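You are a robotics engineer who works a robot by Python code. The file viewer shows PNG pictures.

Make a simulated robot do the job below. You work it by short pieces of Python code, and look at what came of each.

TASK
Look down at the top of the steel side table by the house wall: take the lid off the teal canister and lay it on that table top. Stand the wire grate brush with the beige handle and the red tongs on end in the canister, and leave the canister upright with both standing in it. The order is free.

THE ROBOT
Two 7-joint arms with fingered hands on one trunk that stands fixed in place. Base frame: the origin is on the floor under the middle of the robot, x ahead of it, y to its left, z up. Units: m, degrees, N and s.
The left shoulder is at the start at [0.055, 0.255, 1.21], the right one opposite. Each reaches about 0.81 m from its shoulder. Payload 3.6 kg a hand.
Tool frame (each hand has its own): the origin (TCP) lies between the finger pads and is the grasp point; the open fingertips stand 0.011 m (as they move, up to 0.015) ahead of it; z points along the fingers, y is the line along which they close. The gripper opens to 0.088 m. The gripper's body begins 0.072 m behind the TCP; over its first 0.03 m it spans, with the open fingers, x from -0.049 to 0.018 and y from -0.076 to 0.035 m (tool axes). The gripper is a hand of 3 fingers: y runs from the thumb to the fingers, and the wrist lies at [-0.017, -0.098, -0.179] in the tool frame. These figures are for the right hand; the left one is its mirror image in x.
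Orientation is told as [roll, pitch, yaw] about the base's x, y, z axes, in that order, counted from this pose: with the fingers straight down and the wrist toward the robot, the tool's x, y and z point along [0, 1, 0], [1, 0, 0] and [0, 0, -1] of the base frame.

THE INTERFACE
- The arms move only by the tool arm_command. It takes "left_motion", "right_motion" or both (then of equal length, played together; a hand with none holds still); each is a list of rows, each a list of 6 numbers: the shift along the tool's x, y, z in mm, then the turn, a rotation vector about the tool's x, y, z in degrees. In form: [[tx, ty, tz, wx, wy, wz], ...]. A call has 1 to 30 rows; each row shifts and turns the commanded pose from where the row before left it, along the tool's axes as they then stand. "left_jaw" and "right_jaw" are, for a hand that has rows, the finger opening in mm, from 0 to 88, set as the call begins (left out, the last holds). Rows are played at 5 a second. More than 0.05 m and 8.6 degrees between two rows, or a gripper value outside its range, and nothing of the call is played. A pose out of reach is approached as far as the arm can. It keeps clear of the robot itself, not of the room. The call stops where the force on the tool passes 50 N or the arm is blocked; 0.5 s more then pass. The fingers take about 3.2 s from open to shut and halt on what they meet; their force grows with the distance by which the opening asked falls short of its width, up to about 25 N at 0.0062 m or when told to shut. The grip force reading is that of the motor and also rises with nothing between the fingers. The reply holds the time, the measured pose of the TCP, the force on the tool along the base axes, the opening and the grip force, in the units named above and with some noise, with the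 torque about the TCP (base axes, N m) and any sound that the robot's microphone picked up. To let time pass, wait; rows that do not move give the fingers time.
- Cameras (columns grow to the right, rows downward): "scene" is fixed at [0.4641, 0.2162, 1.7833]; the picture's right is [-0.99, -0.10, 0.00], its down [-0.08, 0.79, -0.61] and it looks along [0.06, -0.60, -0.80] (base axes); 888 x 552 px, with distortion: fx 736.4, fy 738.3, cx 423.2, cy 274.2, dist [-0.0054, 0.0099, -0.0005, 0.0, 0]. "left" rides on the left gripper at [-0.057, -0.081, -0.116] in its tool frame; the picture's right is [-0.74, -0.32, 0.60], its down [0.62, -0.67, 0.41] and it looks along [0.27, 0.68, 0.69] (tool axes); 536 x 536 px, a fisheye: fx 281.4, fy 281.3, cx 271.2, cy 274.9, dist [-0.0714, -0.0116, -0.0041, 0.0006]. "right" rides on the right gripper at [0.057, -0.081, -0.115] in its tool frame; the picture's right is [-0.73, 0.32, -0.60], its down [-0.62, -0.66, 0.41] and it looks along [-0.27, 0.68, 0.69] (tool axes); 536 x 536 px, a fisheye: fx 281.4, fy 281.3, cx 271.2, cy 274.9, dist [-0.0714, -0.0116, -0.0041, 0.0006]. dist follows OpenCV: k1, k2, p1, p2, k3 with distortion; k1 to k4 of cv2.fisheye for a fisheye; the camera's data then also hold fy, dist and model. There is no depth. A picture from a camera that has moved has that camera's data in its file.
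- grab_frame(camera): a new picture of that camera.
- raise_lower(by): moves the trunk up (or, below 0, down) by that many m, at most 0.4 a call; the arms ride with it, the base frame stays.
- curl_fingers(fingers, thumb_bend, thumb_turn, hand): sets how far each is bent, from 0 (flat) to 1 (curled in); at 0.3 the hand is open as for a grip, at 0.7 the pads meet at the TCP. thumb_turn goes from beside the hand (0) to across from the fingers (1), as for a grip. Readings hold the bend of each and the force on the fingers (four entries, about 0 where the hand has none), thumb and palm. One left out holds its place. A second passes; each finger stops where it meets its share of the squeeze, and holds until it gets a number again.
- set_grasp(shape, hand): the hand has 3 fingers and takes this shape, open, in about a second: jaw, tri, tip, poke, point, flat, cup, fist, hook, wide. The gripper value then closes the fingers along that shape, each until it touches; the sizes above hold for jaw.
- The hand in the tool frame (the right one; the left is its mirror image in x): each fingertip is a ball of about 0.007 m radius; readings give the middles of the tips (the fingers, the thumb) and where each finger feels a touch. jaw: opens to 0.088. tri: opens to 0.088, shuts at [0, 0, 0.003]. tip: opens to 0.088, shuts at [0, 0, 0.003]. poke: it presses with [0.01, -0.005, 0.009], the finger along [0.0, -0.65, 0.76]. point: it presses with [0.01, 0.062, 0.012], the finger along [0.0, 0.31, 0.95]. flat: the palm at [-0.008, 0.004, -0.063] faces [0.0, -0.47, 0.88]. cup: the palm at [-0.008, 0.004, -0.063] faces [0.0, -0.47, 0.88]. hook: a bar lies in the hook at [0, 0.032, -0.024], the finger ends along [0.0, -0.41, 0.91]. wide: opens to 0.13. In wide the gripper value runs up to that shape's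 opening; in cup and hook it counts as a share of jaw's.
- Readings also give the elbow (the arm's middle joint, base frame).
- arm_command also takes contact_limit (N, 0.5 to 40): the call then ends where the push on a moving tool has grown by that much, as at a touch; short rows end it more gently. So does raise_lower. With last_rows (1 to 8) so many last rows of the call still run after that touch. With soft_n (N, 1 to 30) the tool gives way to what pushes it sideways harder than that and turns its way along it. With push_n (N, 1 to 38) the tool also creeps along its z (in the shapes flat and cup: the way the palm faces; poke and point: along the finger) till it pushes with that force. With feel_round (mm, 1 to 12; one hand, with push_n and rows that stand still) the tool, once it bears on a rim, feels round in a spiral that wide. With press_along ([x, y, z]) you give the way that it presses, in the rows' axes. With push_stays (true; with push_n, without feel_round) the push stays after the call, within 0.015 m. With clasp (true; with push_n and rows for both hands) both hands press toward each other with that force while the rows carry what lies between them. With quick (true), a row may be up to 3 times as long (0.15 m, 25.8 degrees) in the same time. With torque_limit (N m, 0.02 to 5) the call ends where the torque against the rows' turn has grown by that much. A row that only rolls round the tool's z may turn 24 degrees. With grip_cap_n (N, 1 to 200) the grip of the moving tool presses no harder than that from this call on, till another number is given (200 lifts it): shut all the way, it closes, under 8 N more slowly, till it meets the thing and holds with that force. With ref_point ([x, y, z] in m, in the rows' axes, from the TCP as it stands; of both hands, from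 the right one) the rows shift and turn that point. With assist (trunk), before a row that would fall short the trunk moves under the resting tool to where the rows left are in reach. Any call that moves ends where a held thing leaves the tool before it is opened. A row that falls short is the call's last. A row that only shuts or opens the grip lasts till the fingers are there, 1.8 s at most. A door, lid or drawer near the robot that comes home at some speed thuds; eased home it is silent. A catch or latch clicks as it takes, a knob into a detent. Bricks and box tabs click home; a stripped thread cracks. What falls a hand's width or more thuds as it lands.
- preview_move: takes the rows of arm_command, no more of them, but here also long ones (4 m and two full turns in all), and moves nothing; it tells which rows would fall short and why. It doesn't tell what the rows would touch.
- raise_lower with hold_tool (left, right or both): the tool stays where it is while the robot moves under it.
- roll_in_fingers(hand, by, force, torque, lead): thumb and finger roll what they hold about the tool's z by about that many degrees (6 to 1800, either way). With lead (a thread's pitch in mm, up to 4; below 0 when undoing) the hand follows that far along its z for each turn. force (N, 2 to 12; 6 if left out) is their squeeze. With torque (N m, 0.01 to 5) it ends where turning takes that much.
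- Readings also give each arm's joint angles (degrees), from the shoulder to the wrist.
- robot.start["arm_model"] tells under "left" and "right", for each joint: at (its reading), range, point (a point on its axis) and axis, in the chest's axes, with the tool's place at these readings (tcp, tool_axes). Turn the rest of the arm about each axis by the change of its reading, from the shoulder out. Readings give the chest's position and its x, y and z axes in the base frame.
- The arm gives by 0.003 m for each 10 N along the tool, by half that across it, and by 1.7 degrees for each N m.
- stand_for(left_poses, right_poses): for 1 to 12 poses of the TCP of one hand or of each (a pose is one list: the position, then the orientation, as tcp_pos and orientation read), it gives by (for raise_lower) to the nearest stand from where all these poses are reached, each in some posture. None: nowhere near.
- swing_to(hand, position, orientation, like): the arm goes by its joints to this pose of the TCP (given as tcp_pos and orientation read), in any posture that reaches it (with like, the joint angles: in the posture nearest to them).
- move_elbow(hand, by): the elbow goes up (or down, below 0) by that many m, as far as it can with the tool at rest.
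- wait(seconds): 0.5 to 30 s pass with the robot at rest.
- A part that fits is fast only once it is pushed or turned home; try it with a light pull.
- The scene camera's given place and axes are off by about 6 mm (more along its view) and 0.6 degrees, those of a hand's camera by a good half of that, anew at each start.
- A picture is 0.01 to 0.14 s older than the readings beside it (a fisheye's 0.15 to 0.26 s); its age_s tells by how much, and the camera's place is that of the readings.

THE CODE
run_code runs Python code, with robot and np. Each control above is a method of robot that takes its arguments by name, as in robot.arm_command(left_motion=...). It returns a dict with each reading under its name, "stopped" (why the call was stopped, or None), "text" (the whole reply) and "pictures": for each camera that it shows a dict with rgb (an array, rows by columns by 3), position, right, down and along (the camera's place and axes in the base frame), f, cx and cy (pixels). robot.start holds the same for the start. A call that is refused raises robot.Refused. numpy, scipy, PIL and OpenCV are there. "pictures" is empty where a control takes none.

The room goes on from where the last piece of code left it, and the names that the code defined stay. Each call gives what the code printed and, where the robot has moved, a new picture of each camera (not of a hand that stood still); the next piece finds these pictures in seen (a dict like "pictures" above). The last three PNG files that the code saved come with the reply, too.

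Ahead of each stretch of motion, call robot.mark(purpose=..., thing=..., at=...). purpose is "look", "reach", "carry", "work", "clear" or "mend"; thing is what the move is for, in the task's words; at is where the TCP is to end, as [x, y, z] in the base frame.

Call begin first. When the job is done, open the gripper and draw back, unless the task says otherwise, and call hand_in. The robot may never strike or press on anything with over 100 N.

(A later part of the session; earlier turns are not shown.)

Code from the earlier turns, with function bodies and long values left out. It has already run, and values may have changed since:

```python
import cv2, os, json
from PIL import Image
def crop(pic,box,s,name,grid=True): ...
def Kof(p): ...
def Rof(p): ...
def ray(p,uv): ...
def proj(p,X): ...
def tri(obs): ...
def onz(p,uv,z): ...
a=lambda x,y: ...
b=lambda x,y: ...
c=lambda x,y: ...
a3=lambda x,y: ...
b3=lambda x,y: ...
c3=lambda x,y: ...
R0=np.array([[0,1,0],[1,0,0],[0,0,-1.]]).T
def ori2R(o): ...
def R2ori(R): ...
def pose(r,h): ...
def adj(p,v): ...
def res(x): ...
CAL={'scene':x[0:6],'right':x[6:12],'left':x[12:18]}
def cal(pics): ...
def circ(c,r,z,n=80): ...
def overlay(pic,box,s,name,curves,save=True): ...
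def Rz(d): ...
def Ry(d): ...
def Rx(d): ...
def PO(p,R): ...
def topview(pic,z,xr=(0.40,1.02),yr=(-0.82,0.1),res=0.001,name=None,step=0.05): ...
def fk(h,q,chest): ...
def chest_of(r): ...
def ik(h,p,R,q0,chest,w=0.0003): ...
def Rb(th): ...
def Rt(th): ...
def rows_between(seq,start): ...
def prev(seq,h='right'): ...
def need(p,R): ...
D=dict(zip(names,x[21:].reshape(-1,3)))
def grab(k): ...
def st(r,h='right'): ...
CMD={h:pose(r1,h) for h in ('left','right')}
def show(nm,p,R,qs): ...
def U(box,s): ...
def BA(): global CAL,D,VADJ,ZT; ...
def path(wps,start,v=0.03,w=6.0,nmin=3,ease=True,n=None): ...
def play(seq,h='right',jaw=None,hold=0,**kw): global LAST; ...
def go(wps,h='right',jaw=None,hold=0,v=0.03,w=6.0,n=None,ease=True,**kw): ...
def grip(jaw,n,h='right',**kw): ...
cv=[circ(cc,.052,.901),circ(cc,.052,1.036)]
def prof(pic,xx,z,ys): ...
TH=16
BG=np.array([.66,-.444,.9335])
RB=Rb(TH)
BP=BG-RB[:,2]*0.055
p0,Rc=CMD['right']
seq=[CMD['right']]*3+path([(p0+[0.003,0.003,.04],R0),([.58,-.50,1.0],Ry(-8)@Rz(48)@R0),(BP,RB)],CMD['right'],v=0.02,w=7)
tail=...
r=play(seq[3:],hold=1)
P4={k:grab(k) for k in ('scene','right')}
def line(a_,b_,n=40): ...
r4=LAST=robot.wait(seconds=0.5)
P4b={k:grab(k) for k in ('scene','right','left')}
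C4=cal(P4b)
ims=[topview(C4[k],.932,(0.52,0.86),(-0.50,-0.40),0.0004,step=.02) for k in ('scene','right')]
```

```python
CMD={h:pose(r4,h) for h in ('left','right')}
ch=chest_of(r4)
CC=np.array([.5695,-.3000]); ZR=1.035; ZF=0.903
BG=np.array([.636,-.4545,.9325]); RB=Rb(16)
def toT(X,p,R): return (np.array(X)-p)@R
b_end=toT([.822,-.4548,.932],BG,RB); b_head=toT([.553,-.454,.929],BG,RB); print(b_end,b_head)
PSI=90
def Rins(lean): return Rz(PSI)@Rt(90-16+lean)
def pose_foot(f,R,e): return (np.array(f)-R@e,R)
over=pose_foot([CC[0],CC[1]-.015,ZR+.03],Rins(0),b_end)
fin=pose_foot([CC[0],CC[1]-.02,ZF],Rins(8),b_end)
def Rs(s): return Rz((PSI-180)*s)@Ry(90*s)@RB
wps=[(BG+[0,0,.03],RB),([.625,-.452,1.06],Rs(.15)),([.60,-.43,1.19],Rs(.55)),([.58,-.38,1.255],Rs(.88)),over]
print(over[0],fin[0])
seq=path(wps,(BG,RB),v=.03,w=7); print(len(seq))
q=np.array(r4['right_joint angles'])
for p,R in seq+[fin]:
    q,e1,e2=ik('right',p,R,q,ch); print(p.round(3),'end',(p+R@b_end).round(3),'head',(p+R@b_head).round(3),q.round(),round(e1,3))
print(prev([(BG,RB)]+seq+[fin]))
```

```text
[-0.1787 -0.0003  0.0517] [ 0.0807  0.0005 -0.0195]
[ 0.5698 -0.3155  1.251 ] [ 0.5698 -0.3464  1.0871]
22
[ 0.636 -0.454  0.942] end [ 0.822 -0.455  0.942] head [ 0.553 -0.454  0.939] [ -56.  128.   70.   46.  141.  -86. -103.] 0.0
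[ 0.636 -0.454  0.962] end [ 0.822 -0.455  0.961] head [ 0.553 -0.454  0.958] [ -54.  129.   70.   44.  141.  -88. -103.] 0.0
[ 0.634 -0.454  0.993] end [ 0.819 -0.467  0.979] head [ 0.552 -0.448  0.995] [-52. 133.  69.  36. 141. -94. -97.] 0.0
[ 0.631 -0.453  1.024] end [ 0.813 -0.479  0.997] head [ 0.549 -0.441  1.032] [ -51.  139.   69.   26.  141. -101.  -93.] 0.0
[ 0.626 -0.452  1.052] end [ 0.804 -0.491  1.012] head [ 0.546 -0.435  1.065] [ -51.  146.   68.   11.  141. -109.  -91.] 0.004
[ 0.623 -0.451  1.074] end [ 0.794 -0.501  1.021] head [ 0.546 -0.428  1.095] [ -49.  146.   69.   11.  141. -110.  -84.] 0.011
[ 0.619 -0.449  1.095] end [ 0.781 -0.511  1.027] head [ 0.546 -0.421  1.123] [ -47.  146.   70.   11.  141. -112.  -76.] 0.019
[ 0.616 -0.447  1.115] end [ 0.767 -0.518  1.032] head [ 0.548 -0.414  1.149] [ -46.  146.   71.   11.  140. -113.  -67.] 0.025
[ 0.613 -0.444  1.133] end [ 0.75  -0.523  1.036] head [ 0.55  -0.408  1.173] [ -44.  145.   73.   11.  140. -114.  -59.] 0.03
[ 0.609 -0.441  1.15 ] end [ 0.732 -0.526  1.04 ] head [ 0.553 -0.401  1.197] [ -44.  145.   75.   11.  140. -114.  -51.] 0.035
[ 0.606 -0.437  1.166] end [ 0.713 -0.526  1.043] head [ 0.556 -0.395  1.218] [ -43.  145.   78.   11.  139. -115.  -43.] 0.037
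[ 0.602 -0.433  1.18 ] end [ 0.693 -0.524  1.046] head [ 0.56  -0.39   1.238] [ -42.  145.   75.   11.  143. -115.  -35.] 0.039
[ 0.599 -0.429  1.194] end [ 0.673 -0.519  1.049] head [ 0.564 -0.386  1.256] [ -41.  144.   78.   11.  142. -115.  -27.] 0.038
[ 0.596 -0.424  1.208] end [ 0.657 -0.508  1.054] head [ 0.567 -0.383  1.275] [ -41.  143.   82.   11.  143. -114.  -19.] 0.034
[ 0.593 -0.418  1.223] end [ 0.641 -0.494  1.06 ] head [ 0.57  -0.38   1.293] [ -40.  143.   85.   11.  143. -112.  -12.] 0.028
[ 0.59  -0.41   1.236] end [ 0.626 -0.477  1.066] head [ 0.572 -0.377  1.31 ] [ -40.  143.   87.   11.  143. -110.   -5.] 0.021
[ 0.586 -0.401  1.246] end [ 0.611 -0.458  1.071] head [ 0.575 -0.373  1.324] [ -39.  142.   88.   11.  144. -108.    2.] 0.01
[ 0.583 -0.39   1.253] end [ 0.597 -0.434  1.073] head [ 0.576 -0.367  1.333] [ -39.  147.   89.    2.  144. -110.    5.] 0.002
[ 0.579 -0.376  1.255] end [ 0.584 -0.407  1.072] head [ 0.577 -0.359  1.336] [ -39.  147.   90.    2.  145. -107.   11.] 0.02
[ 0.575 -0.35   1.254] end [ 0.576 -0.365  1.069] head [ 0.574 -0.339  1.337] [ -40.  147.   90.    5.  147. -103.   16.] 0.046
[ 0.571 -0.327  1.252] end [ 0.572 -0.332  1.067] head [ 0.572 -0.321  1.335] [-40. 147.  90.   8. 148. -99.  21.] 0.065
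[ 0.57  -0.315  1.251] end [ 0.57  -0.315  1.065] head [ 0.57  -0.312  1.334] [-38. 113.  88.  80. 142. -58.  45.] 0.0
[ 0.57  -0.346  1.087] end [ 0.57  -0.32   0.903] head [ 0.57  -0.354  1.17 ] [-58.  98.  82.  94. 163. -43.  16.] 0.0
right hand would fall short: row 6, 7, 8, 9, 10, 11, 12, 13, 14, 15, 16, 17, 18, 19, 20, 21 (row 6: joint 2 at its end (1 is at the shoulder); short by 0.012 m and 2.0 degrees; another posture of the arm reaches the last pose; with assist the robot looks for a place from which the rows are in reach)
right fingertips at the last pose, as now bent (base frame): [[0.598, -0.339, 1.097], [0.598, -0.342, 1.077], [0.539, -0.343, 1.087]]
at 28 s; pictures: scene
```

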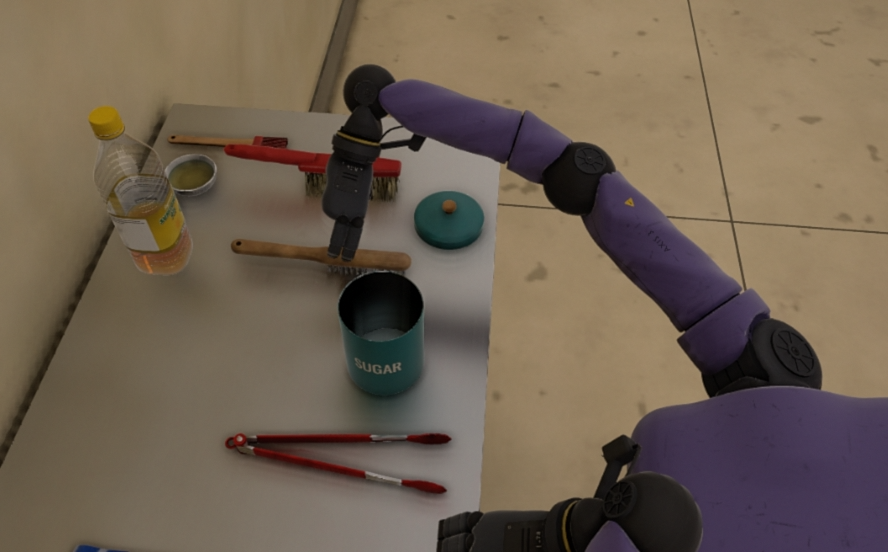

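```python
def Rs(sy,sp): return Rz((PSI-180)*sy)@Ry(90*sp)@RB
wps=[(BG+[-.003,0,.03],RB),([.60,-.452,1.05],Rs(.25,.1)),([.555,-.43,1.17],Rs(.68,.52)),([.558,-.385,1.245],Rs(.93,.87)),over]
seq=path(wps,(BG,RB),v=.03,w=7); print(len(seq))
q=np.array(r4['right_joint angles'])
for p,R in seq+[fin]:
    q,e1,e2=ik('right',p,R,q,ch); print(p.round(3),'end',(p+R@b_end).round(3),'head',(p+R@b_head).round(3),'cam',(p+R@[.057,-.081,-.115]).round(3),q.round(),round(e1,3))
print(prev([(BG,RB)]+seq+[fin]))
# left hand for the tongs
def Rl(th): return Ry(-th)@Rz(-90)@R0
ql=np.array(r4['left_joint angles'])
for th,xx in ((20,.65),(24,.655),(28,.66)):
  lw=[([.53,-.10,1.02],Ry(-th/2)@Rz(-45)@R0),([xx-.02,-.155,.97],Rl(th)),([xx,-.155,.917],Rl(th)),([xx-.005,-.155,.96],Rl(th)),([.59,-.17,1.15],Rz(-20)@Rl(70)),([.56,-.29,1.25],Rz(-45)@Rl(90+th)),([.545,-.275,1.09],Rz(-45)@Rl(98+th))]
  q=ql
  for p,R in lw:
    q,e1,e2=ik('left',np.array(p),R,q,ch); P=fk('left',q,ch)[2]; print(p,q.round(),round(e1,3),P[3].round(3),P[5].round(3))
  print(prev(lw,'left'))
```

```text
22
[ 0.635 -0.454  0.943] end [ 0.821 -0.455  0.942] head [ 0.552 -0.454  0.939] cam [ 0.549 -0.536  1.038] [ -56.  128.   70.   46.  141.  -86. -103.] 0.0
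[ 0.633 -0.454  0.962] end [ 0.819 -0.455  0.962] head [ 0.55  -0.454  0.959] cam [ 0.547 -0.536  1.057] [ -54.  128.   70.   45.  140.  -88. -102.] 0.0
[ 0.626 -0.454  0.99 ] end [ 0.81  -0.475  0.981] head [ 0.543 -0.444  0.99 ] cam [ 0.535 -0.526  1.088] [-50. 127.  69.  47. 139. -88. -93.] 0.0
[ 0.615 -0.453  1.016] end [ 0.795 -0.495  0.999] head [ 0.534 -0.434  1.02 ] cam [ 0.521 -0.516  1.118] [-45. 126.  67.  51. 138. -87. -83.] 0.0
[ 0.604 -0.452  1.04 ] end [ 0.778 -0.514  1.014] head [ 0.526 -0.424  1.048] cam [ 0.508 -0.505  1.146] [-40. 125.  66.  53. 136. -87. -73.] 0.0
[ 0.596 -0.451  1.06 ] end [ 0.761 -0.528  1.023] head [ 0.522 -0.416  1.074] cam [ 0.501 -0.498  1.169] [-38. 126.  65.  52. 136. -89. -66.] 0.0
[ 0.588 -0.45   1.078] end [ 0.743 -0.538  1.025] head [ 0.518 -0.409  1.099] cam [ 0.497 -0.495  1.191] [-37. 127.  65.  49. 138. -92. -60.] 0.0
[ 0.58  -0.448  1.095] end [ 0.723 -0.545  1.027] head [ 0.515 -0.403  1.122] cam [ 0.492 -0.492  1.211] [-35. 127.  65.  47. 139. -94. -53.] 0.0
[ 0.572 -0.445  1.111] end [ 0.702 -0.549  1.028] head [ 0.514 -0.397  1.144] cam [ 0.489 -0.489  1.229] [-34. 128.  64.  45. 141. -96. -46.] 0.0
[ 0.566 -0.442  1.125] end [ 0.68  -0.551  1.028] head [ 0.514 -0.391  1.166] cam [ 0.486 -0.486  1.247] [-33. 128.  64.  44. 142. -98. -39.] 0.0
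[ 0.56  -0.439  1.14 ] end [ 0.659 -0.551  1.029] head [ 0.515 -0.386  1.186] cam [ 0.485 -0.483  1.264] [-32. 129.  64.  43. 144. -99. -32.] 0.0
[ 0.557 -0.435  1.154] end [ 0.638 -0.548  1.031] head [ 0.519 -0.382  1.206] cam [ 0.485 -0.481  1.28 ] [ -31.  129.   63.   41.  145. -100.  -25.] 0.0
[ 0.555 -0.431  1.168] end [ 0.618 -0.542  1.034] head [ 0.526 -0.378  1.226] cam [ 0.488 -0.478  1.296] [ -30.  130.   63.   39.  147. -101.  -18.] 0.0
[ 0.555 -0.426  1.184] end [ 0.606 -0.529  1.037] head [ 0.532 -0.377  1.247] cam [ 0.489 -0.48   1.309] [ -30.  130.   63.   38.  149. -100.  -12.] 0.0
[ 0.555 -0.42   1.2  ] end [ 0.595 -0.512  1.043] head [ 0.537 -0.376  1.268] cam [ 0.489 -0.482  1.322] [-29. 129.  64.  39. 152. -98.  -5.] 0.0
[ 0.556 -0.413  1.217] end [ 0.584 -0.492  1.05 ] head [ 0.543 -0.375  1.289] cam [ 0.489 -0.482  1.334] [-28. 127.  64.  42. 154. -95.   2.] 0.0
[ 0.556 -0.404  1.231] end [ 0.575 -0.468  1.057] head [ 0.548 -0.372  1.307] cam [ 0.488 -0.479  1.344] [-26. 125.  64.  47. 155. -90.   9.] 0.0
[ 0.557 -0.393  1.241] end [ 0.567 -0.441  1.062] head [ 0.553 -0.368  1.32 ] cam [ 0.487 -0.474  1.349] [-24. 122.  64.  53. 156. -83.  17.] 0.0
[ 0.559 -0.379  1.246] end [ 0.562 -0.41   1.063] head [ 0.557 -0.361  1.328] cam [ 0.485 -0.464  1.348] [-22. 119.  64.  62. 156. -75.  24.] 0.0
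[ 0.563 -0.351  1.25 ] end [ 0.564 -0.366  1.064] head [ 0.563 -0.34   1.332] cam [ 0.486 -0.442  1.344] [-21. 116.  63.  71. 156. -65.  31.] 0.0
[ 0.568 -0.328  1.251] end [ 0.568 -0.332  1.065] head [ 0.568 -0.322  1.334] cam [ 0.488 -0.421  1.34 ] [-21. 115.  63.  77. 156. -58.  35.] 0.0
[ 0.57  -0.315  1.251] end [ 0.57  -0.315  1.065] head [ 0.57  -0.312  1.334] cam [ 0.489 -0.41   1.337] [-20. 115.  62.  80. 156. -54.  37.] 0.0
[ 0.57  -0.346  1.087] end [ 0.57  -0.32   0.903] head [ 0.57  -0.354  1.17 ] cam [ 0.489 -0.452  1.16 ] [-55.  98.  79.  95. 164. -43.  16.] 0.0
every row is in reach
right fingertips at the last pose, as now bent (base frame): [[0.598, -0.34, 1.097], [0.599, -0.342, 1.077], [0.539, -0.343, 1.087]]
[0.53, -0.1, 1.02] [117.   6. -75.  94.  68. -78.  43.] 0.0 [0.423 0.258 1.105] [ 0.442 -0.019  1.186]
[0.63, -0.155, 0.97] [108. -12. -67.  48.  83. -67. -38.] 0.0 [0.417 0.163 1.059] [ 0.584 -0.057  1.144]
[0.65, -0.155, 0.917] [103. -14. -69.  42.  82. -63. -44.] 0.0 [0.415 0.154 1.033] [ 0.604 -0.057  1.091]
[0.645, -0.155, 0.96] [108. -15. -67.  41.  83. -66. -43.] 0.0 [0.413 0.151 1.058] [ 0.599 -0.057  1.134]
[0.59, -0.17, 1.15] [113.  -0. -62.  82.  61. -52. -46.] 0.0 [0.425 0.227 1.087] [ 0.471 -0.022  1.227]
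[0.56, -0.29, 1.25] [127. -12. -86.  58.  47.  12. -38.] 0.0 [0.396 0.163 1.143] [ 0.506 -0.098  1.204]
[0.545, -0.275, 1.09] [ 90.  -8. -73.  75.  31.  10. -67.] 0.0 [0.415 0.182 0.959] [ 0.497 -0.088  1.021]
every row is in reach
left fingertips at the last pose, as now bent (base frame): [[0.512, -0.315, 1.085], [0.506, -0.308, 1.102], [0.58, -0.238, 1.093]]
[0.53, -0.1, 1.02] [118.   6. -76.  95.  67. -77.  45.] 0.0 [0.422 0.26  1.107] [ 0.437 -0.019  1.183]
[0.635, -0.155, 0.97] [108. -11. -70.  52.  81. -64. -37.] 0.0 [0.419 0.171 1.059] [ 0.577 -0.057  1.14 ]
[0.655, -0.155, 0.917] [103. -12. -71.  46.  80. -60. -42.] 0.0 [0.418 0.163 1.031] [ 0.597 -0.057  1.087]
[0.65, -0.155, 0.96] [108. -13. -69.  45.  82. -63. -42.] 0.0 [0.416 0.16  1.056] [ 0.592 -0.057  1.13 ]
[0.59, -0.17, 1.15] [114.   0. -64.  82.  62. -50. -46.] 0.0 [0.424 0.23  1.094] [ 0.471 -0.022  1.227]
[0.56, -0.29, 1.25] [122. -12. -82.  58.  46.  13. -45.] 0.0 [0.402 0.16  1.124] [ 0.509 -0.1    1.192]
[0.545, -0.275, 1.09] [ 89.  -9. -73.  73.  34.  15. -73.] 0.0 [0.413 0.178 0.954] [ 0.501 -0.092  1.009]
every row is in reach
left fingertips at the last pose, as now bent (base frame): [[0.513, -0.315, 1.085], [0.505, -0.307, 1.102], [0.58, -0.238, 1.093]]
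[0.53, -0.1, 1.02] [118.   6. -77.  97.  65. -77.  46.] 0.0 [0.421 0.262 1.11 ] [ 0.431 -0.019  1.18 ]
[0.64, -0.155, 0.97] [109.  -9. -72.  55.  79. -61. -35.] 0.0 [0.421 0.179 1.059] [ 0.571 -0.057  1.136]
[0.66, -0.155, 0.917] [103. -10. -74.  50.  78. -56. -40.] 0.0 [0.421 0.171 1.031] [ 0.591 -0.057  1.083]
[0.655, -0.155, 0.96] [108. -11. -72.  49.  80. -60. -40.] 0.0 [0.419 0.169 1.055] [ 0.586 -0.057  1.126]
[0.59, -0.17, 1.15] [116.   1. -66.  82.  63. -49. -44.] 0.0 [0.423 0.233 1.1  ] [ 0.471 -0.022  1.227]
[0.56, -0.29, 1.25] [119. -13. -79.  58.  45.  14. -51.] 0.0 [0.405 0.155 1.107] [ 0.512 -0.103  1.181]
[0.545, -0.275, 1.09] [ 88. -10. -74.  71.  35.  20. -77.] 0.0 [0.411 0.173 0.951] [ 0.505 -0.096  0.998]
every row is in reach
left fingertips at the last pose, as now bent (base frame): [[0.513, -0.315, 1.086], [0.505, -0.307, 1.102], [0.58, -0.238, 1.093]]
at 28 s; pictures: scene
```

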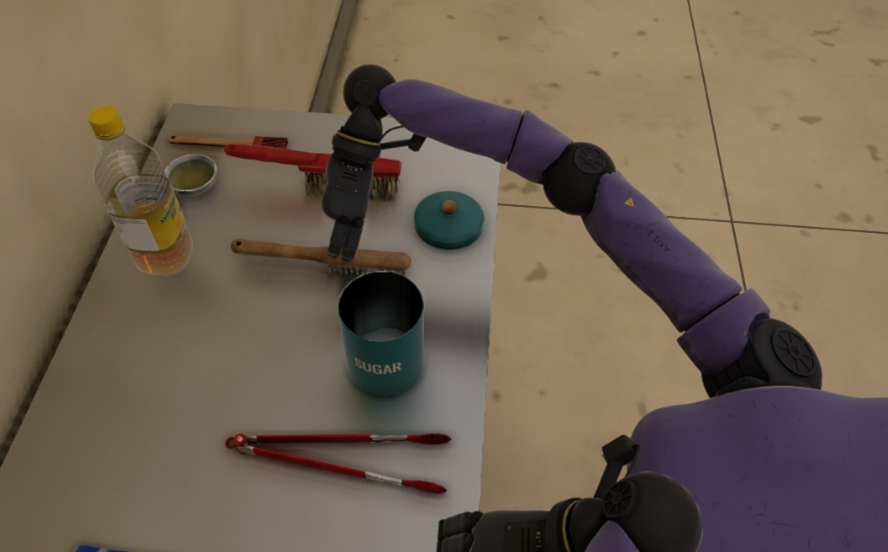

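```python
robot.mark(purpose='reach',thing='wire grate brush with the beige handle',at=BG.tolist())
r=go([(BG+[0,0,.025],RB),(BG,RB)],jaw=50,v=0.011,grip_cap_n=24); st(r)
pic=adj(grab('scene'),CAL['scene'])
d=np.abs(cv2.GaussianBlur(pic['rgb'][232:262,222:290].astype(float)-P4b['scene']['rgb'][232:262,222:290],(5,5),0)).max(); print('diff',d)
if d<22 and not r['stopped']:
    r=grip(10,1); st(r)
r5=r
```

```text
t 29.7 stopped None
  tcp_pos [0.636, -0.4535, 0.9333]
  orientation [-15.7, 0.3, 90.6]
  force [0.8, 0.7, -0.3]
  moment [0.0, 0.0, 0.0]
  finger_gap 0.0478
  gripper_force 0.2
  finger forces [0.0, 0.0, 0.0, 0.0, 0.0, 0.1]
  fingertips [[0.0106, 0.0324, 0.004], [-0.0105, 0.0328, 0.0037], [-0.0006, -0.0332, 0.002]]
  joint angles [-56.2, 127.0, 69.5, 47.8, 140.3, -84.9, -103.1]
  elbow [0.3195, -0.4857, 1.0895]
  * right joints allow a turn about the tool's z of [250.0, -30.0]
  chest [0.1022, -0.0012, 1.0331]
diff 3.83984375
t 31.0 stopped None
  tcp_pos [0.6361, -0.4535, 0.9333]
  orientation [-15.7, 0.3, 90.6]
  force [0.5, -0.5, -0.1]
  moment [0.03, 0.04, 0.01]
  finger_gap 0.0224
  gripper_force 24.2
  finger forces [11.8, 10.3, 0.0, 0.0, 22.0, 0.0]
  fingertips [[0.0095, 0.0183, 0.0037], [-0.0095, 0.0187, 0.0026], [-0.0001, -0.02, 0.0026]]
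  joint angles [-56.2, 127.0, 69.5, 47.8, 140.3, -84.9, -103.1]
  elbow [0.3195, -0.4857, 1.0895]
  * left_mean force [-0.03, 0.01, -0.05]
  * right_mean force [-0.25, 0.06, -0.14]
  * right_touch [[0.0099, 0.0141, 0.0027], [-0.0103, 0.0135, 0.0037], [0.0004, -0.0161, 0.0016]]
  * right joints allow a turn about the tool's z of [250.0, -30.0]
  chest [0.1023, -0.0013, 1.0331]
at 31 s; pictures: scene, right
```

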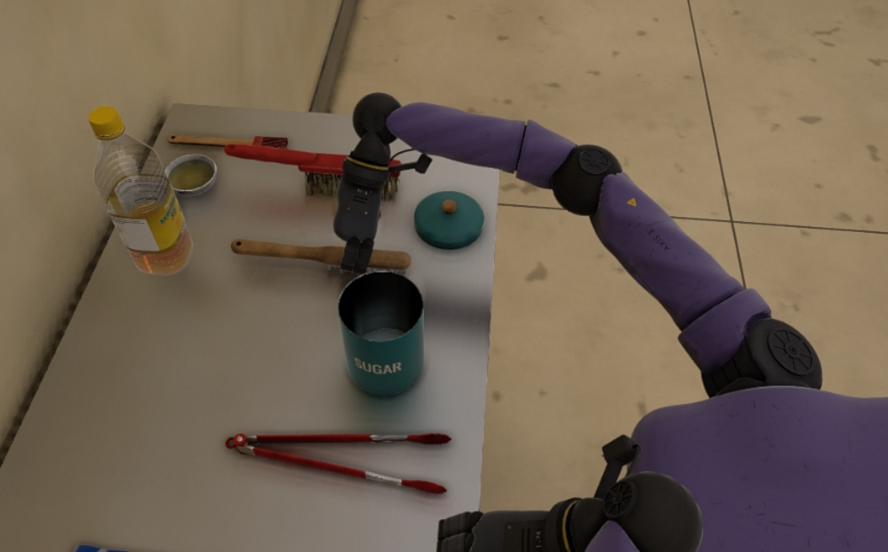

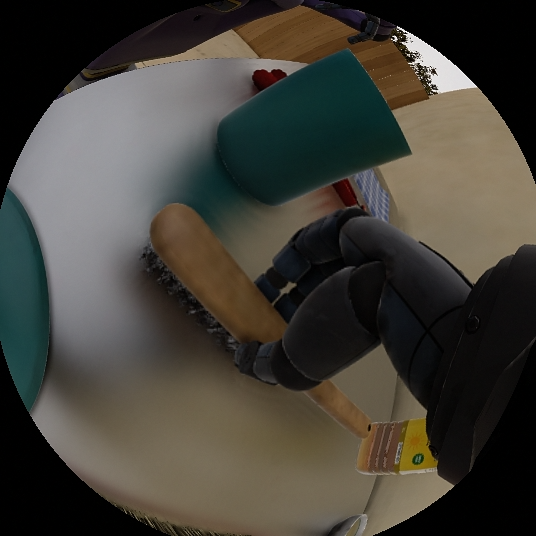

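```python
P5=dict(seen)
pg,Rg=pose(r5,'right')
b_end=toT([.822,-.4548,.932],pg,Rg); b_head=toT([.553,-.454,.929],pg,Rg)
PSI=88
over=pose_foot([CC[0],CC[1]-.015,ZR+.03],Rins(0),b_end)
fin=pose_foot([CC[0],CC[1]-.02,ZF],Rins(8),b_end)
wps=[(BG+[-.003,0,.03],RB),([.60,-.452,1.05],Rs(.25,.1)),([.555,-.43,1.17],Rs(.68,.52)),([.558,-.385,1.245],Rs(.93,.87)),over]
robot.mark(purpose='carry',thing='wire grate brush with the beige handle',at=fin[0].tolist())
r=go(wps,v=.03,w=7,hold=2); st(r); r6=r
P6={k:grab(k) for k in ('scene','right','left')}; C6=cal(P6)
p,R=pose(r,'right'); cv=[circ(CC,.052,.901),circ(CC,.052,ZR)]
bl=[line(p+R@b_end,p+R@b_head,28)]
overlay(C6['scene'],(290,130,470,410),4,'a.png',cv+bl)
overlay(C6['right'],(130,180,450,500),3,'b.png',cv+bl)
overlay(C6['left'],(350,10,510,190),5,'c.png',cv+bl)
```

```text
t 36.8 stopped None
  tcp_pos [0.5719, -0.3124, 1.2497]
  orientation [73.7, 0.1, -1.3]
  force [0.1, -0.7, -1.6]
  moment [0.02, 0.03, 0.01]
  finger_gap 0.0215
  gripper_force 24.4
  finger forces [11.2, 10.9, 0.0, 0.0, 22.1, 0.0]
  fingertips [[0.0095, 0.0183, 0.0037], [-0.0095, 0.0187, 0.0026], [0.0002, -0.0208, 0.0018]]
  joint angles [-23.5, 114.0, 68.6, 81.9, 149.9, -53.2, 42.2]
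  elbow [0.2166, -0.5299, 1.1429]
  * left_mean force [-0.17, 0.29, -0.01]
  * right_mean force [0.04, 0.39, -1.39]
  * right_touch [[0.0097, 0.0139, 0.0029], [-0.0101, 0.0143, 0.0031], [-0.0003, -0.016, 0.0014]]
  * right joints allow a turn about the tool's z of [80.0, -40.0]
  chest [0.1014, -0.0009, 1.0315]
at 37 s; pictures: scene, right, a.png, b.png, c.png
```

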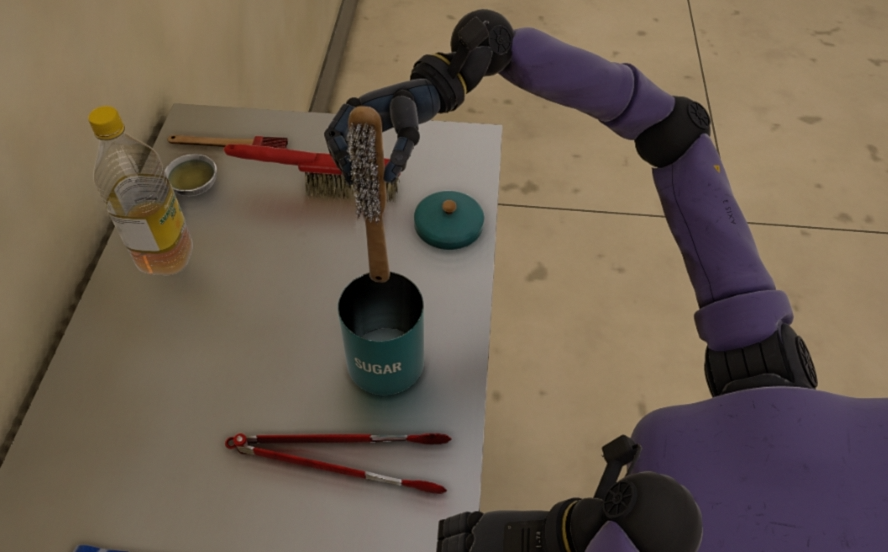

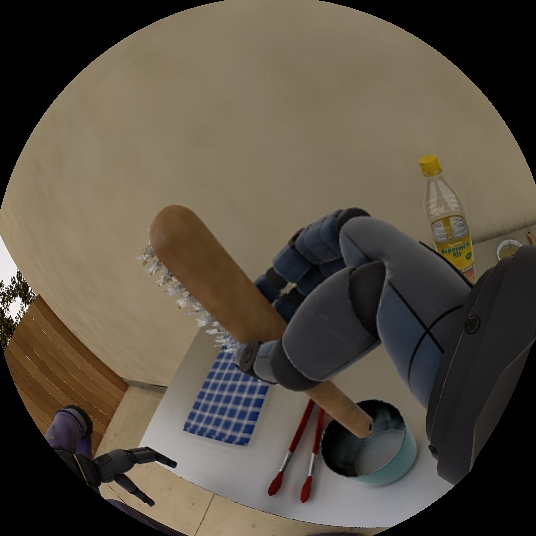

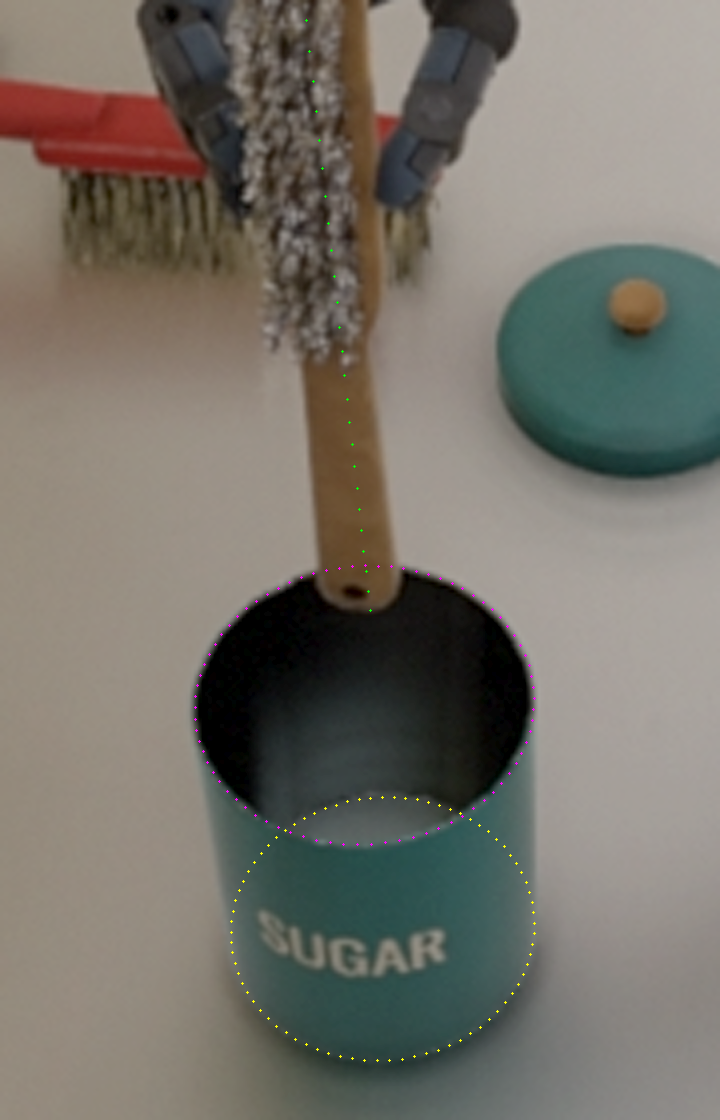

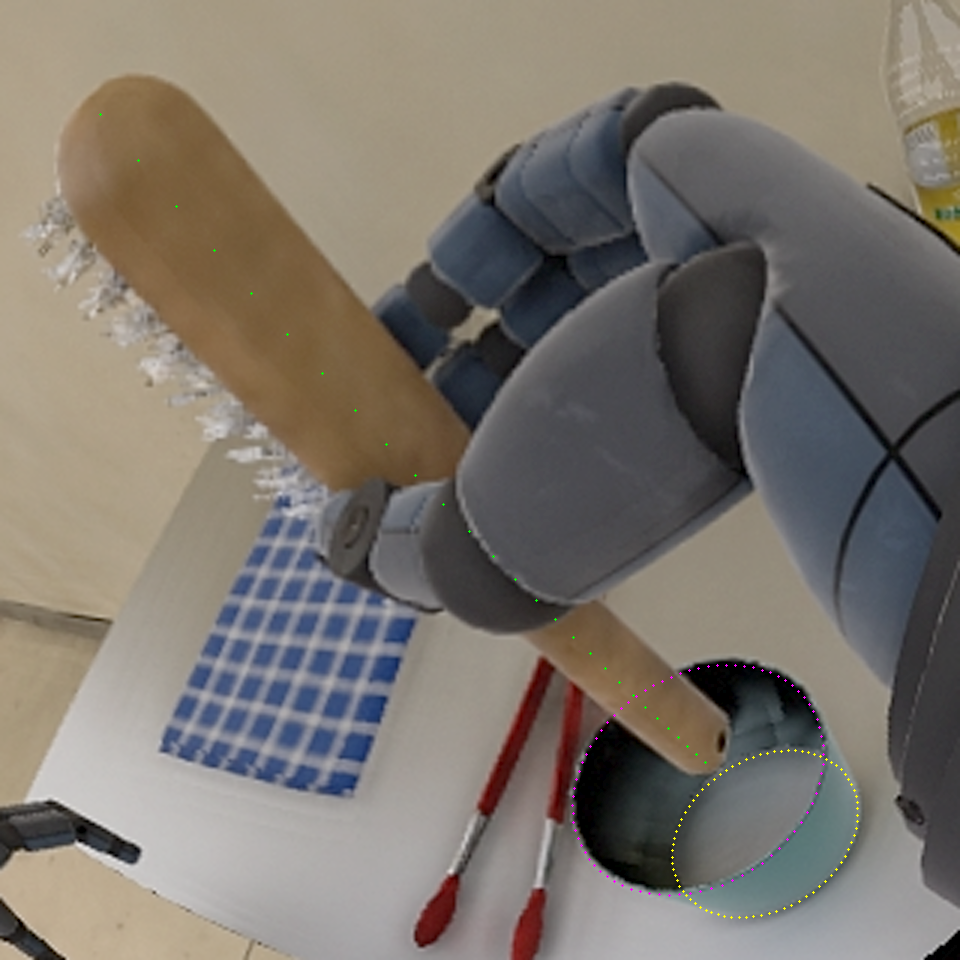

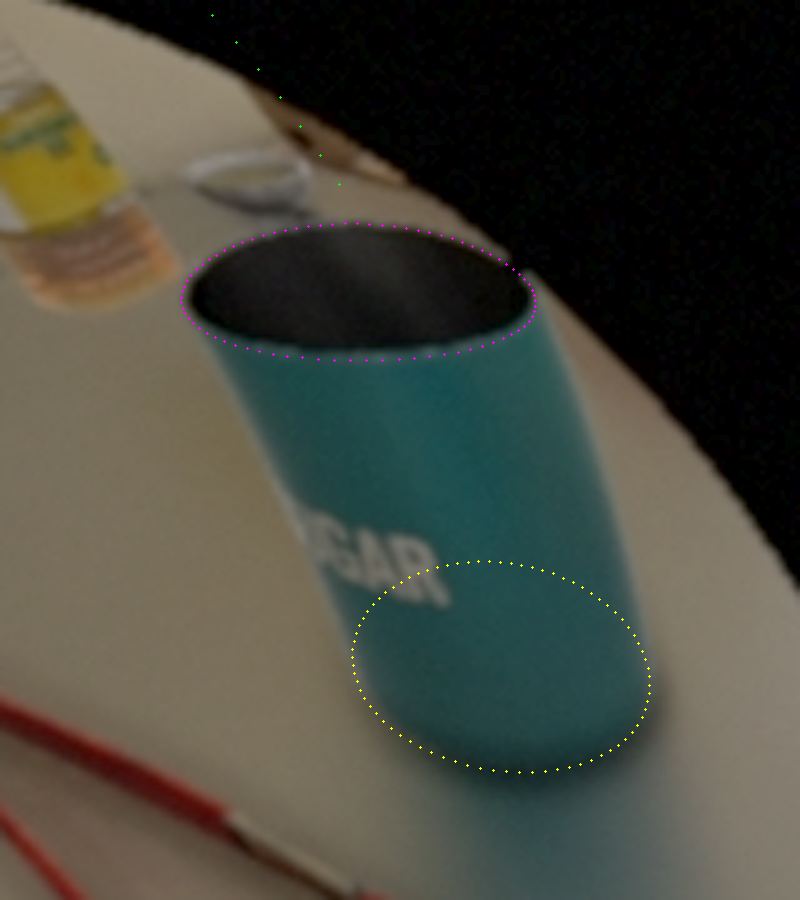

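```python
print(CMD['right'][0])
f=np.array([CC[0]-.002,CC[1]-.015,ZF])
fin=pose_foot(f,Rins(11),b_end)
wps=[pose_foot(f+[0,0,.09],Rins(5),b_end),pose_foot(f+[0,0,.012],Rins(11),b_end)]
t=prev(wps+[fin]); print(t)
if 'every row' in t:
    robot.mark(purpose='carry',thing='wire grate brush with the beige handle',at=fin[0].tolist())
    r=go(wps,v=.018); st(r)
    r=go([pose_foot(f+[0,0,-.007],Rins(11),b_end)],n=7,ease=False,contact_limit=3); st(r)
r7=r; P7={k:grab(k) for k in ('scene','right','left')}; C7=cal(P7)
p,R=pose(r,'right'); print(p+R@b_end)
bl=[line(p+R@b_end,p+R@b_head,28)]
overlay(C7['scene'],(290,160,470,410),4,'a.png',cv+bl)
overlay(C7['right'],(180,260,450,520),4,'b.png',cv+bl)
```

```text
[ 0.5727 -0.3155  1.2509]
every row is in reach
right fingertips at the last pose, as now bent (base frame): [[0.588, -0.346, 1.095], [0.588, -0.348, 1.075], [0.548, -0.347, 1.085]]
t 39.5 stopped None
  tcp_pos [0.5699, -0.3493, 1.0981]
  orientation [84.9, 0.2, -1.8]
  force [0.0, 0.2, -1.3]
  moment [-0.02, -0.01, -0.02]
  finger_gap 0.0215
  gripper_force 24.1
  finger forces [11.3, 10.9, 0.0, 0.0, 22.1, 0.1]
  fingertips [[0.0095, 0.0183, 0.0037], [-0.0095, 0.0187, 0.0026], [0.0002, -0.0208, 0.0018]]
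  joint angles [-54.1, 96.9, 79.6, 96.1, 164.6, -40.5, 18.1]
  elbow [0.1784, -0.5594, 1.0461]
  * right_touch [[0.0102, 0.0144, 0.0029], [-0.011, 0.0136, 0.0031], [-0.0005, -0.0161, 0.0022]]
  * right joints allow a turn about the tool's z of [110.0, 0.0]
  chest [0.1011, -0.0011, 1.0316]
STOP stopped in row 7 (right hand): the force on the tool changed by as much as was asked; the commanded pose now lies on the row's line, as far along as the tool got
t 41.5 stopped stopped in row 7 (right hand): the force on the tool changed by as much as was asked; the commanded pose now lies on the row's line, as far along as the tool got
  tcp_pos [0.5678, -0.3494, 1.0831]
  orientation [84.4, 0.1, -1.7]
  force [0.0, -0.1, 0.2]
  moment [0.0, 0.02, 0.05]
  finger_gap 0.0215
  gripper_force 24.4
  finger forces [11.5, 11.0, 0.1, 0.0, 22.2, 0.0]
  fingertips [[0.0095, 0.0183, 0.0037], [-0.0095, 0.0187, 0.0026], [0.0003, -0.0194, 0.0019]]
  joint angles [-62.7, 96.2, 86.9, 96.8, 164.1, -40.2, 16.5]
  elbow [0.1787, -0.5651, 1.0408]
  * right_touch [[0.0098, 0.0146, 0.0036], [-0.0101, 0.0144, 0.0026], [0.0, -0.016, 0.0022]]
  * right joints allow a turn about the tool's z of [120.0, 0.0]
  * stopped in row 7 (right hand) the force on the tool changed by as much as was asked; the commanded pose now lies on the row's line, as far along as the tool got
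  chest [0.1011, -0.001, 1.0315]
[ 0.5652 -0.3154  0.9003]
at 42 s; pictures: scene, right, a.png, b.png
```

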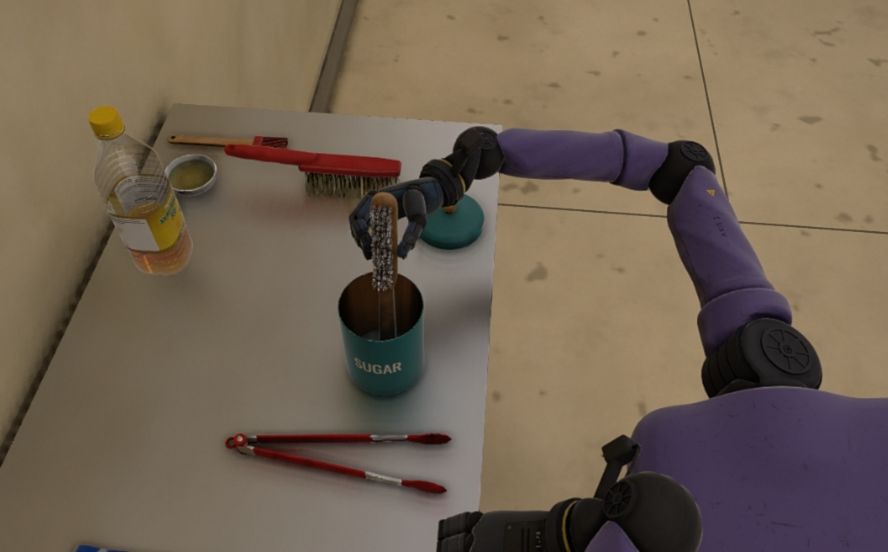

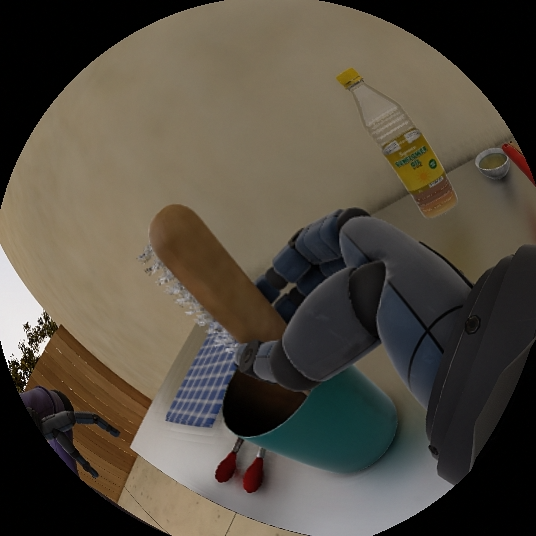

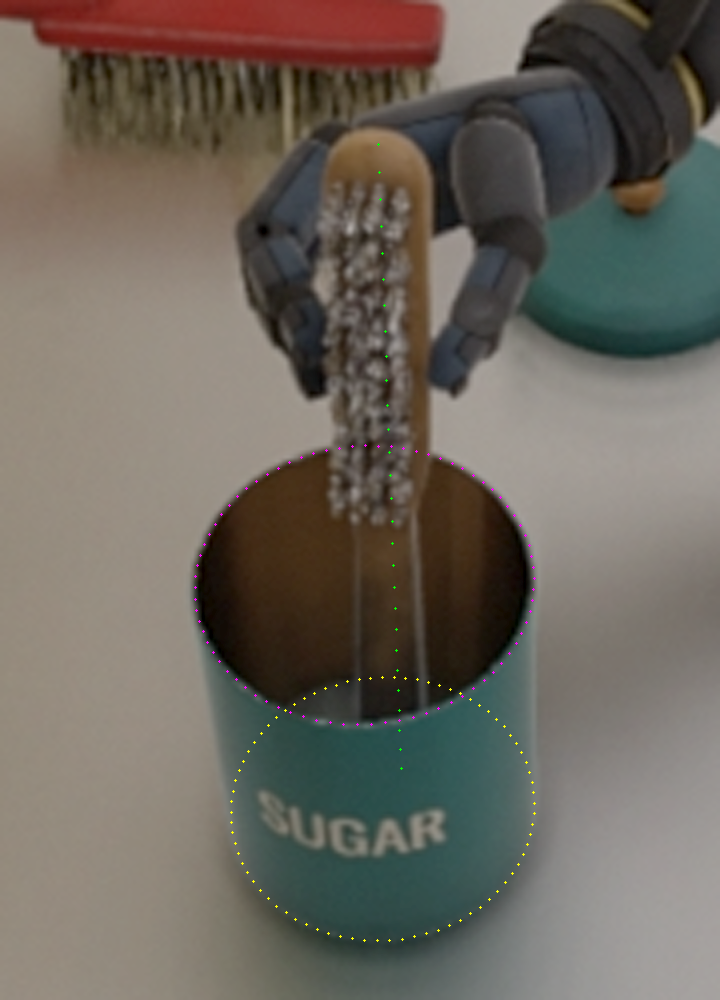

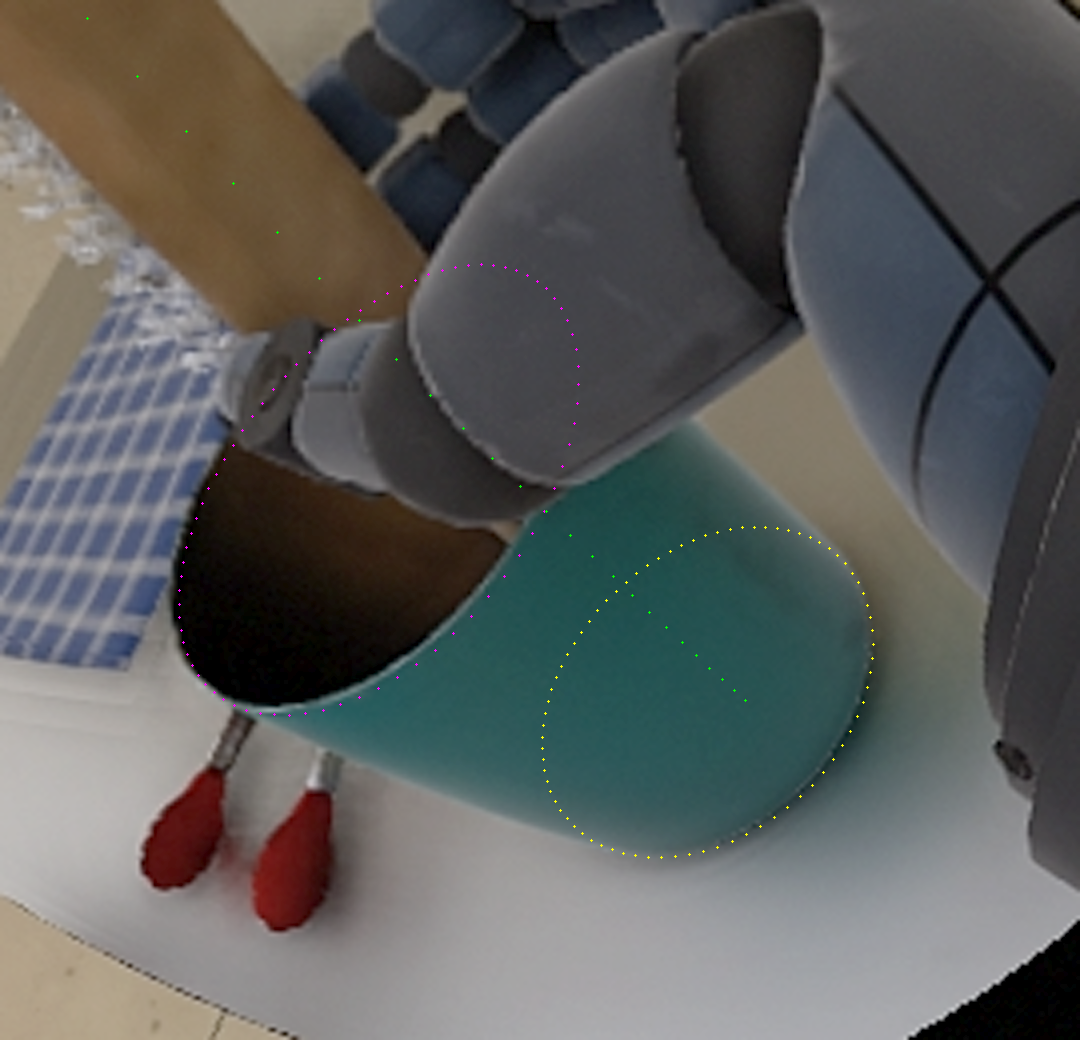

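```python
def play2(sl,sr,lj=None,rj=None,preview=False,**kw):
    global LAST
    n=max(len(sl),len(sr)); sl=list(sl)+[sl[-1]]*(n-len(sl)); sr=list(sr)+[sr[-1]]*(n-len(sr))
    k={}
    for h,s in (('left',sl),('right',sr)):
        A=np.array(rows_between(s,CMD[h])); A[np.abs(A)<1e-6]=0; k[h+'_motion']=A.tolist()
    if preview: return robot.preview_move(**k)['text']
    if lj is not None: k['left_jaw']=lj
    if rj is not None: k['right_jaw']=rj
    LAST=robot.arm_command(**k,**kw)
    if LAST['stopped']:
        print('STOP',LAST['stopped']); CMD['left']=pose(LAST,'left'); CMD['right']=pose(LAST,'right')
    else: CMD['left']=sl[-1]; CMD['right']=sr[-1]
    return LAST
TG=np.array([.657,-.1553,.9185]); RT=Rl(20); TP=TG+[-.012,0,.05]
p0,Rc=CMD['right']
RPARK=(np.array([.51,-.46,1.16]),Rins(3))
sr=path([(p0+[-.002,-.04,.012],Rc),RPARK],CMD['right'],v=.018)
sl=path([([.54,-.085,1.025],Ry(-11)@Rz(-50)@R0),(TP,RT)],CMD['left'],v=.028,w=7); sl+=[sl[-1]]*2
t=play2(sl,sr,preview=True); print(len(sl),len(sr),t)
robot.mark(purpose='clear',thing='wire grate brush with the beige handle',at=RPARK[0].tolist())
r=grip(52,1); st(r)
crop(grab('scene'),(290,160,470,410),3,'a.png')
```

```text
18 11 every row is in reach
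left fingertips at the last pose, as now bent (base frame): [[0.635, -0.205, 0.965], [0.654, -0.205, 0.972], [0.644, -0.103, 0.97]]
right fingertips at the last pose, as now bent (base frame): [[0.53, -0.457, 1.168], [0.53, -0.461, 1.149], [0.491, -0.458, 1.159]]
t 42.7 stopped None
  tcp_pos [0.5679, -0.3496, 1.0833]
  orientation [84.4, 0.2, -1.7]
  force [-0.6, -0.5, 0.5]
  moment [0.0, 0.01, -0.02]
  finger_gap 0.0513
  gripper_force 0.1
  finger forces [0.1, 0.1, 0.1, 0.1, 0.0, 0.0]
  fingertips [[0.0097, 0.0341, 0.0034], [-0.0096, 0.0343, 0.0036], [0.0008, -0.0352, 0.0023]]
  joint angles [-62.7, 96.3, 86.9, 96.7, 164.1, -40.3, 16.6]
  elbow [0.1791, -0.56, 1.0388]
  * left_mean force [0.2, 0.01, 0.02]
  * right_mean force [0.17, -0.02, 0.04]
  * right joints allow a turn about the tool's z of [120.0, 0.0]
  chest [0.1011, -0.001, 1.0316]
at 43 s; pictures: scene, right, a.png
```

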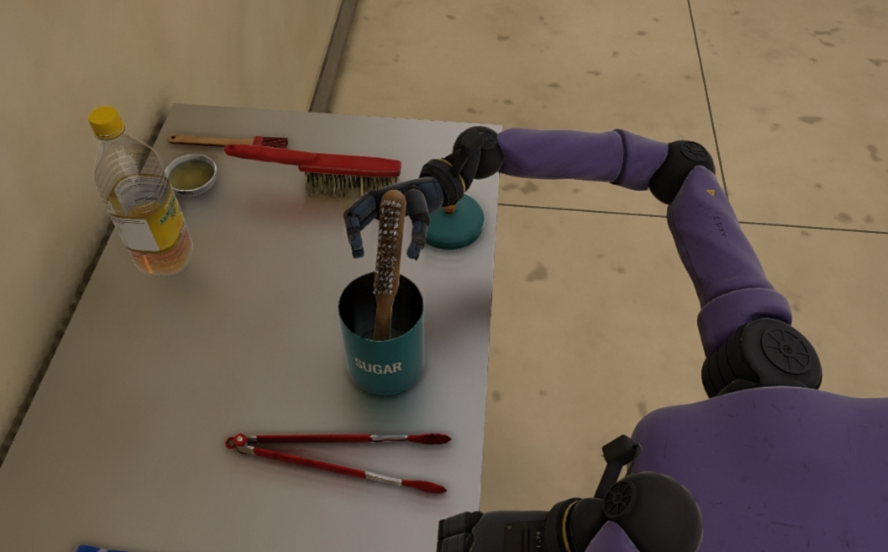

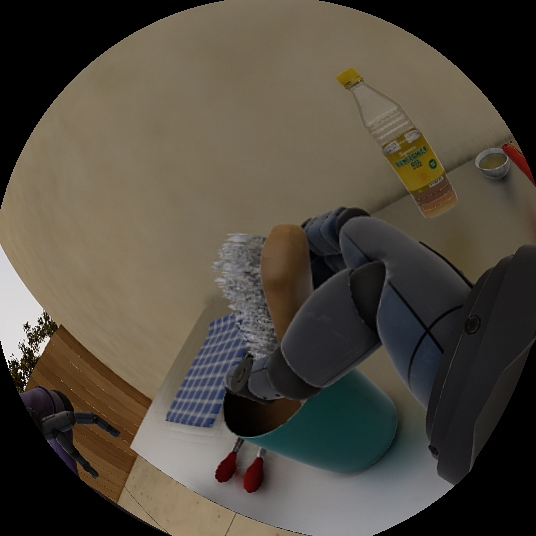

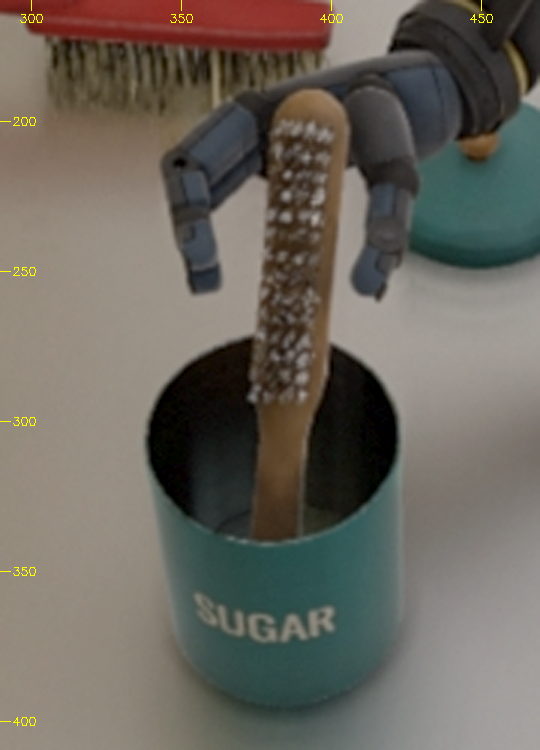

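```python
r8=LAST=robot.wait(seconds=0.5); st(r8)
P8={k:grab(k) for k in ('scene','right','left')}; C8=cal(P8)
crop(P8['scene'],(320,170,450,400),5,'a.png')
crop(P8['right'],(190,200,410,480),4,'b.png')
overlay(C8['left'],(350,10,510,190),5,'c.png',cv)
```

```text
t 43.2 stopped None
  tcp_pos [0.5679, -0.3496, 1.0833]
  orientation [84.4, 0.2, -1.7]
  force [0.9, -0.2, -0.1]
  moment [-0.02, 0.04, 0.04]
  finger_gap 0.0514
  gripper_force 0.1
  finger forces [0.1, 0.0, 0.0, 0.0, 0.0, 0.0]
  fingertips [[0.0097, 0.0341, 0.0034], [-0.0096, 0.0343, 0.0036], [0.0008, -0.0352, 0.0023]]
  joint angles [-62.7, 96.3, 86.9, 96.7, 164.1, -40.3, 16.6]
  elbow [0.1791, -0.56, 1.0388]
  * left_mean force [0.21, -0.23, 0.26]
  * right_mean force [-0.14, 0.24, 0.08]
  chest [0.1011, -0.001, 1.0316]
at 43 s; pictures: scene, a.png, b.png, c.png
```

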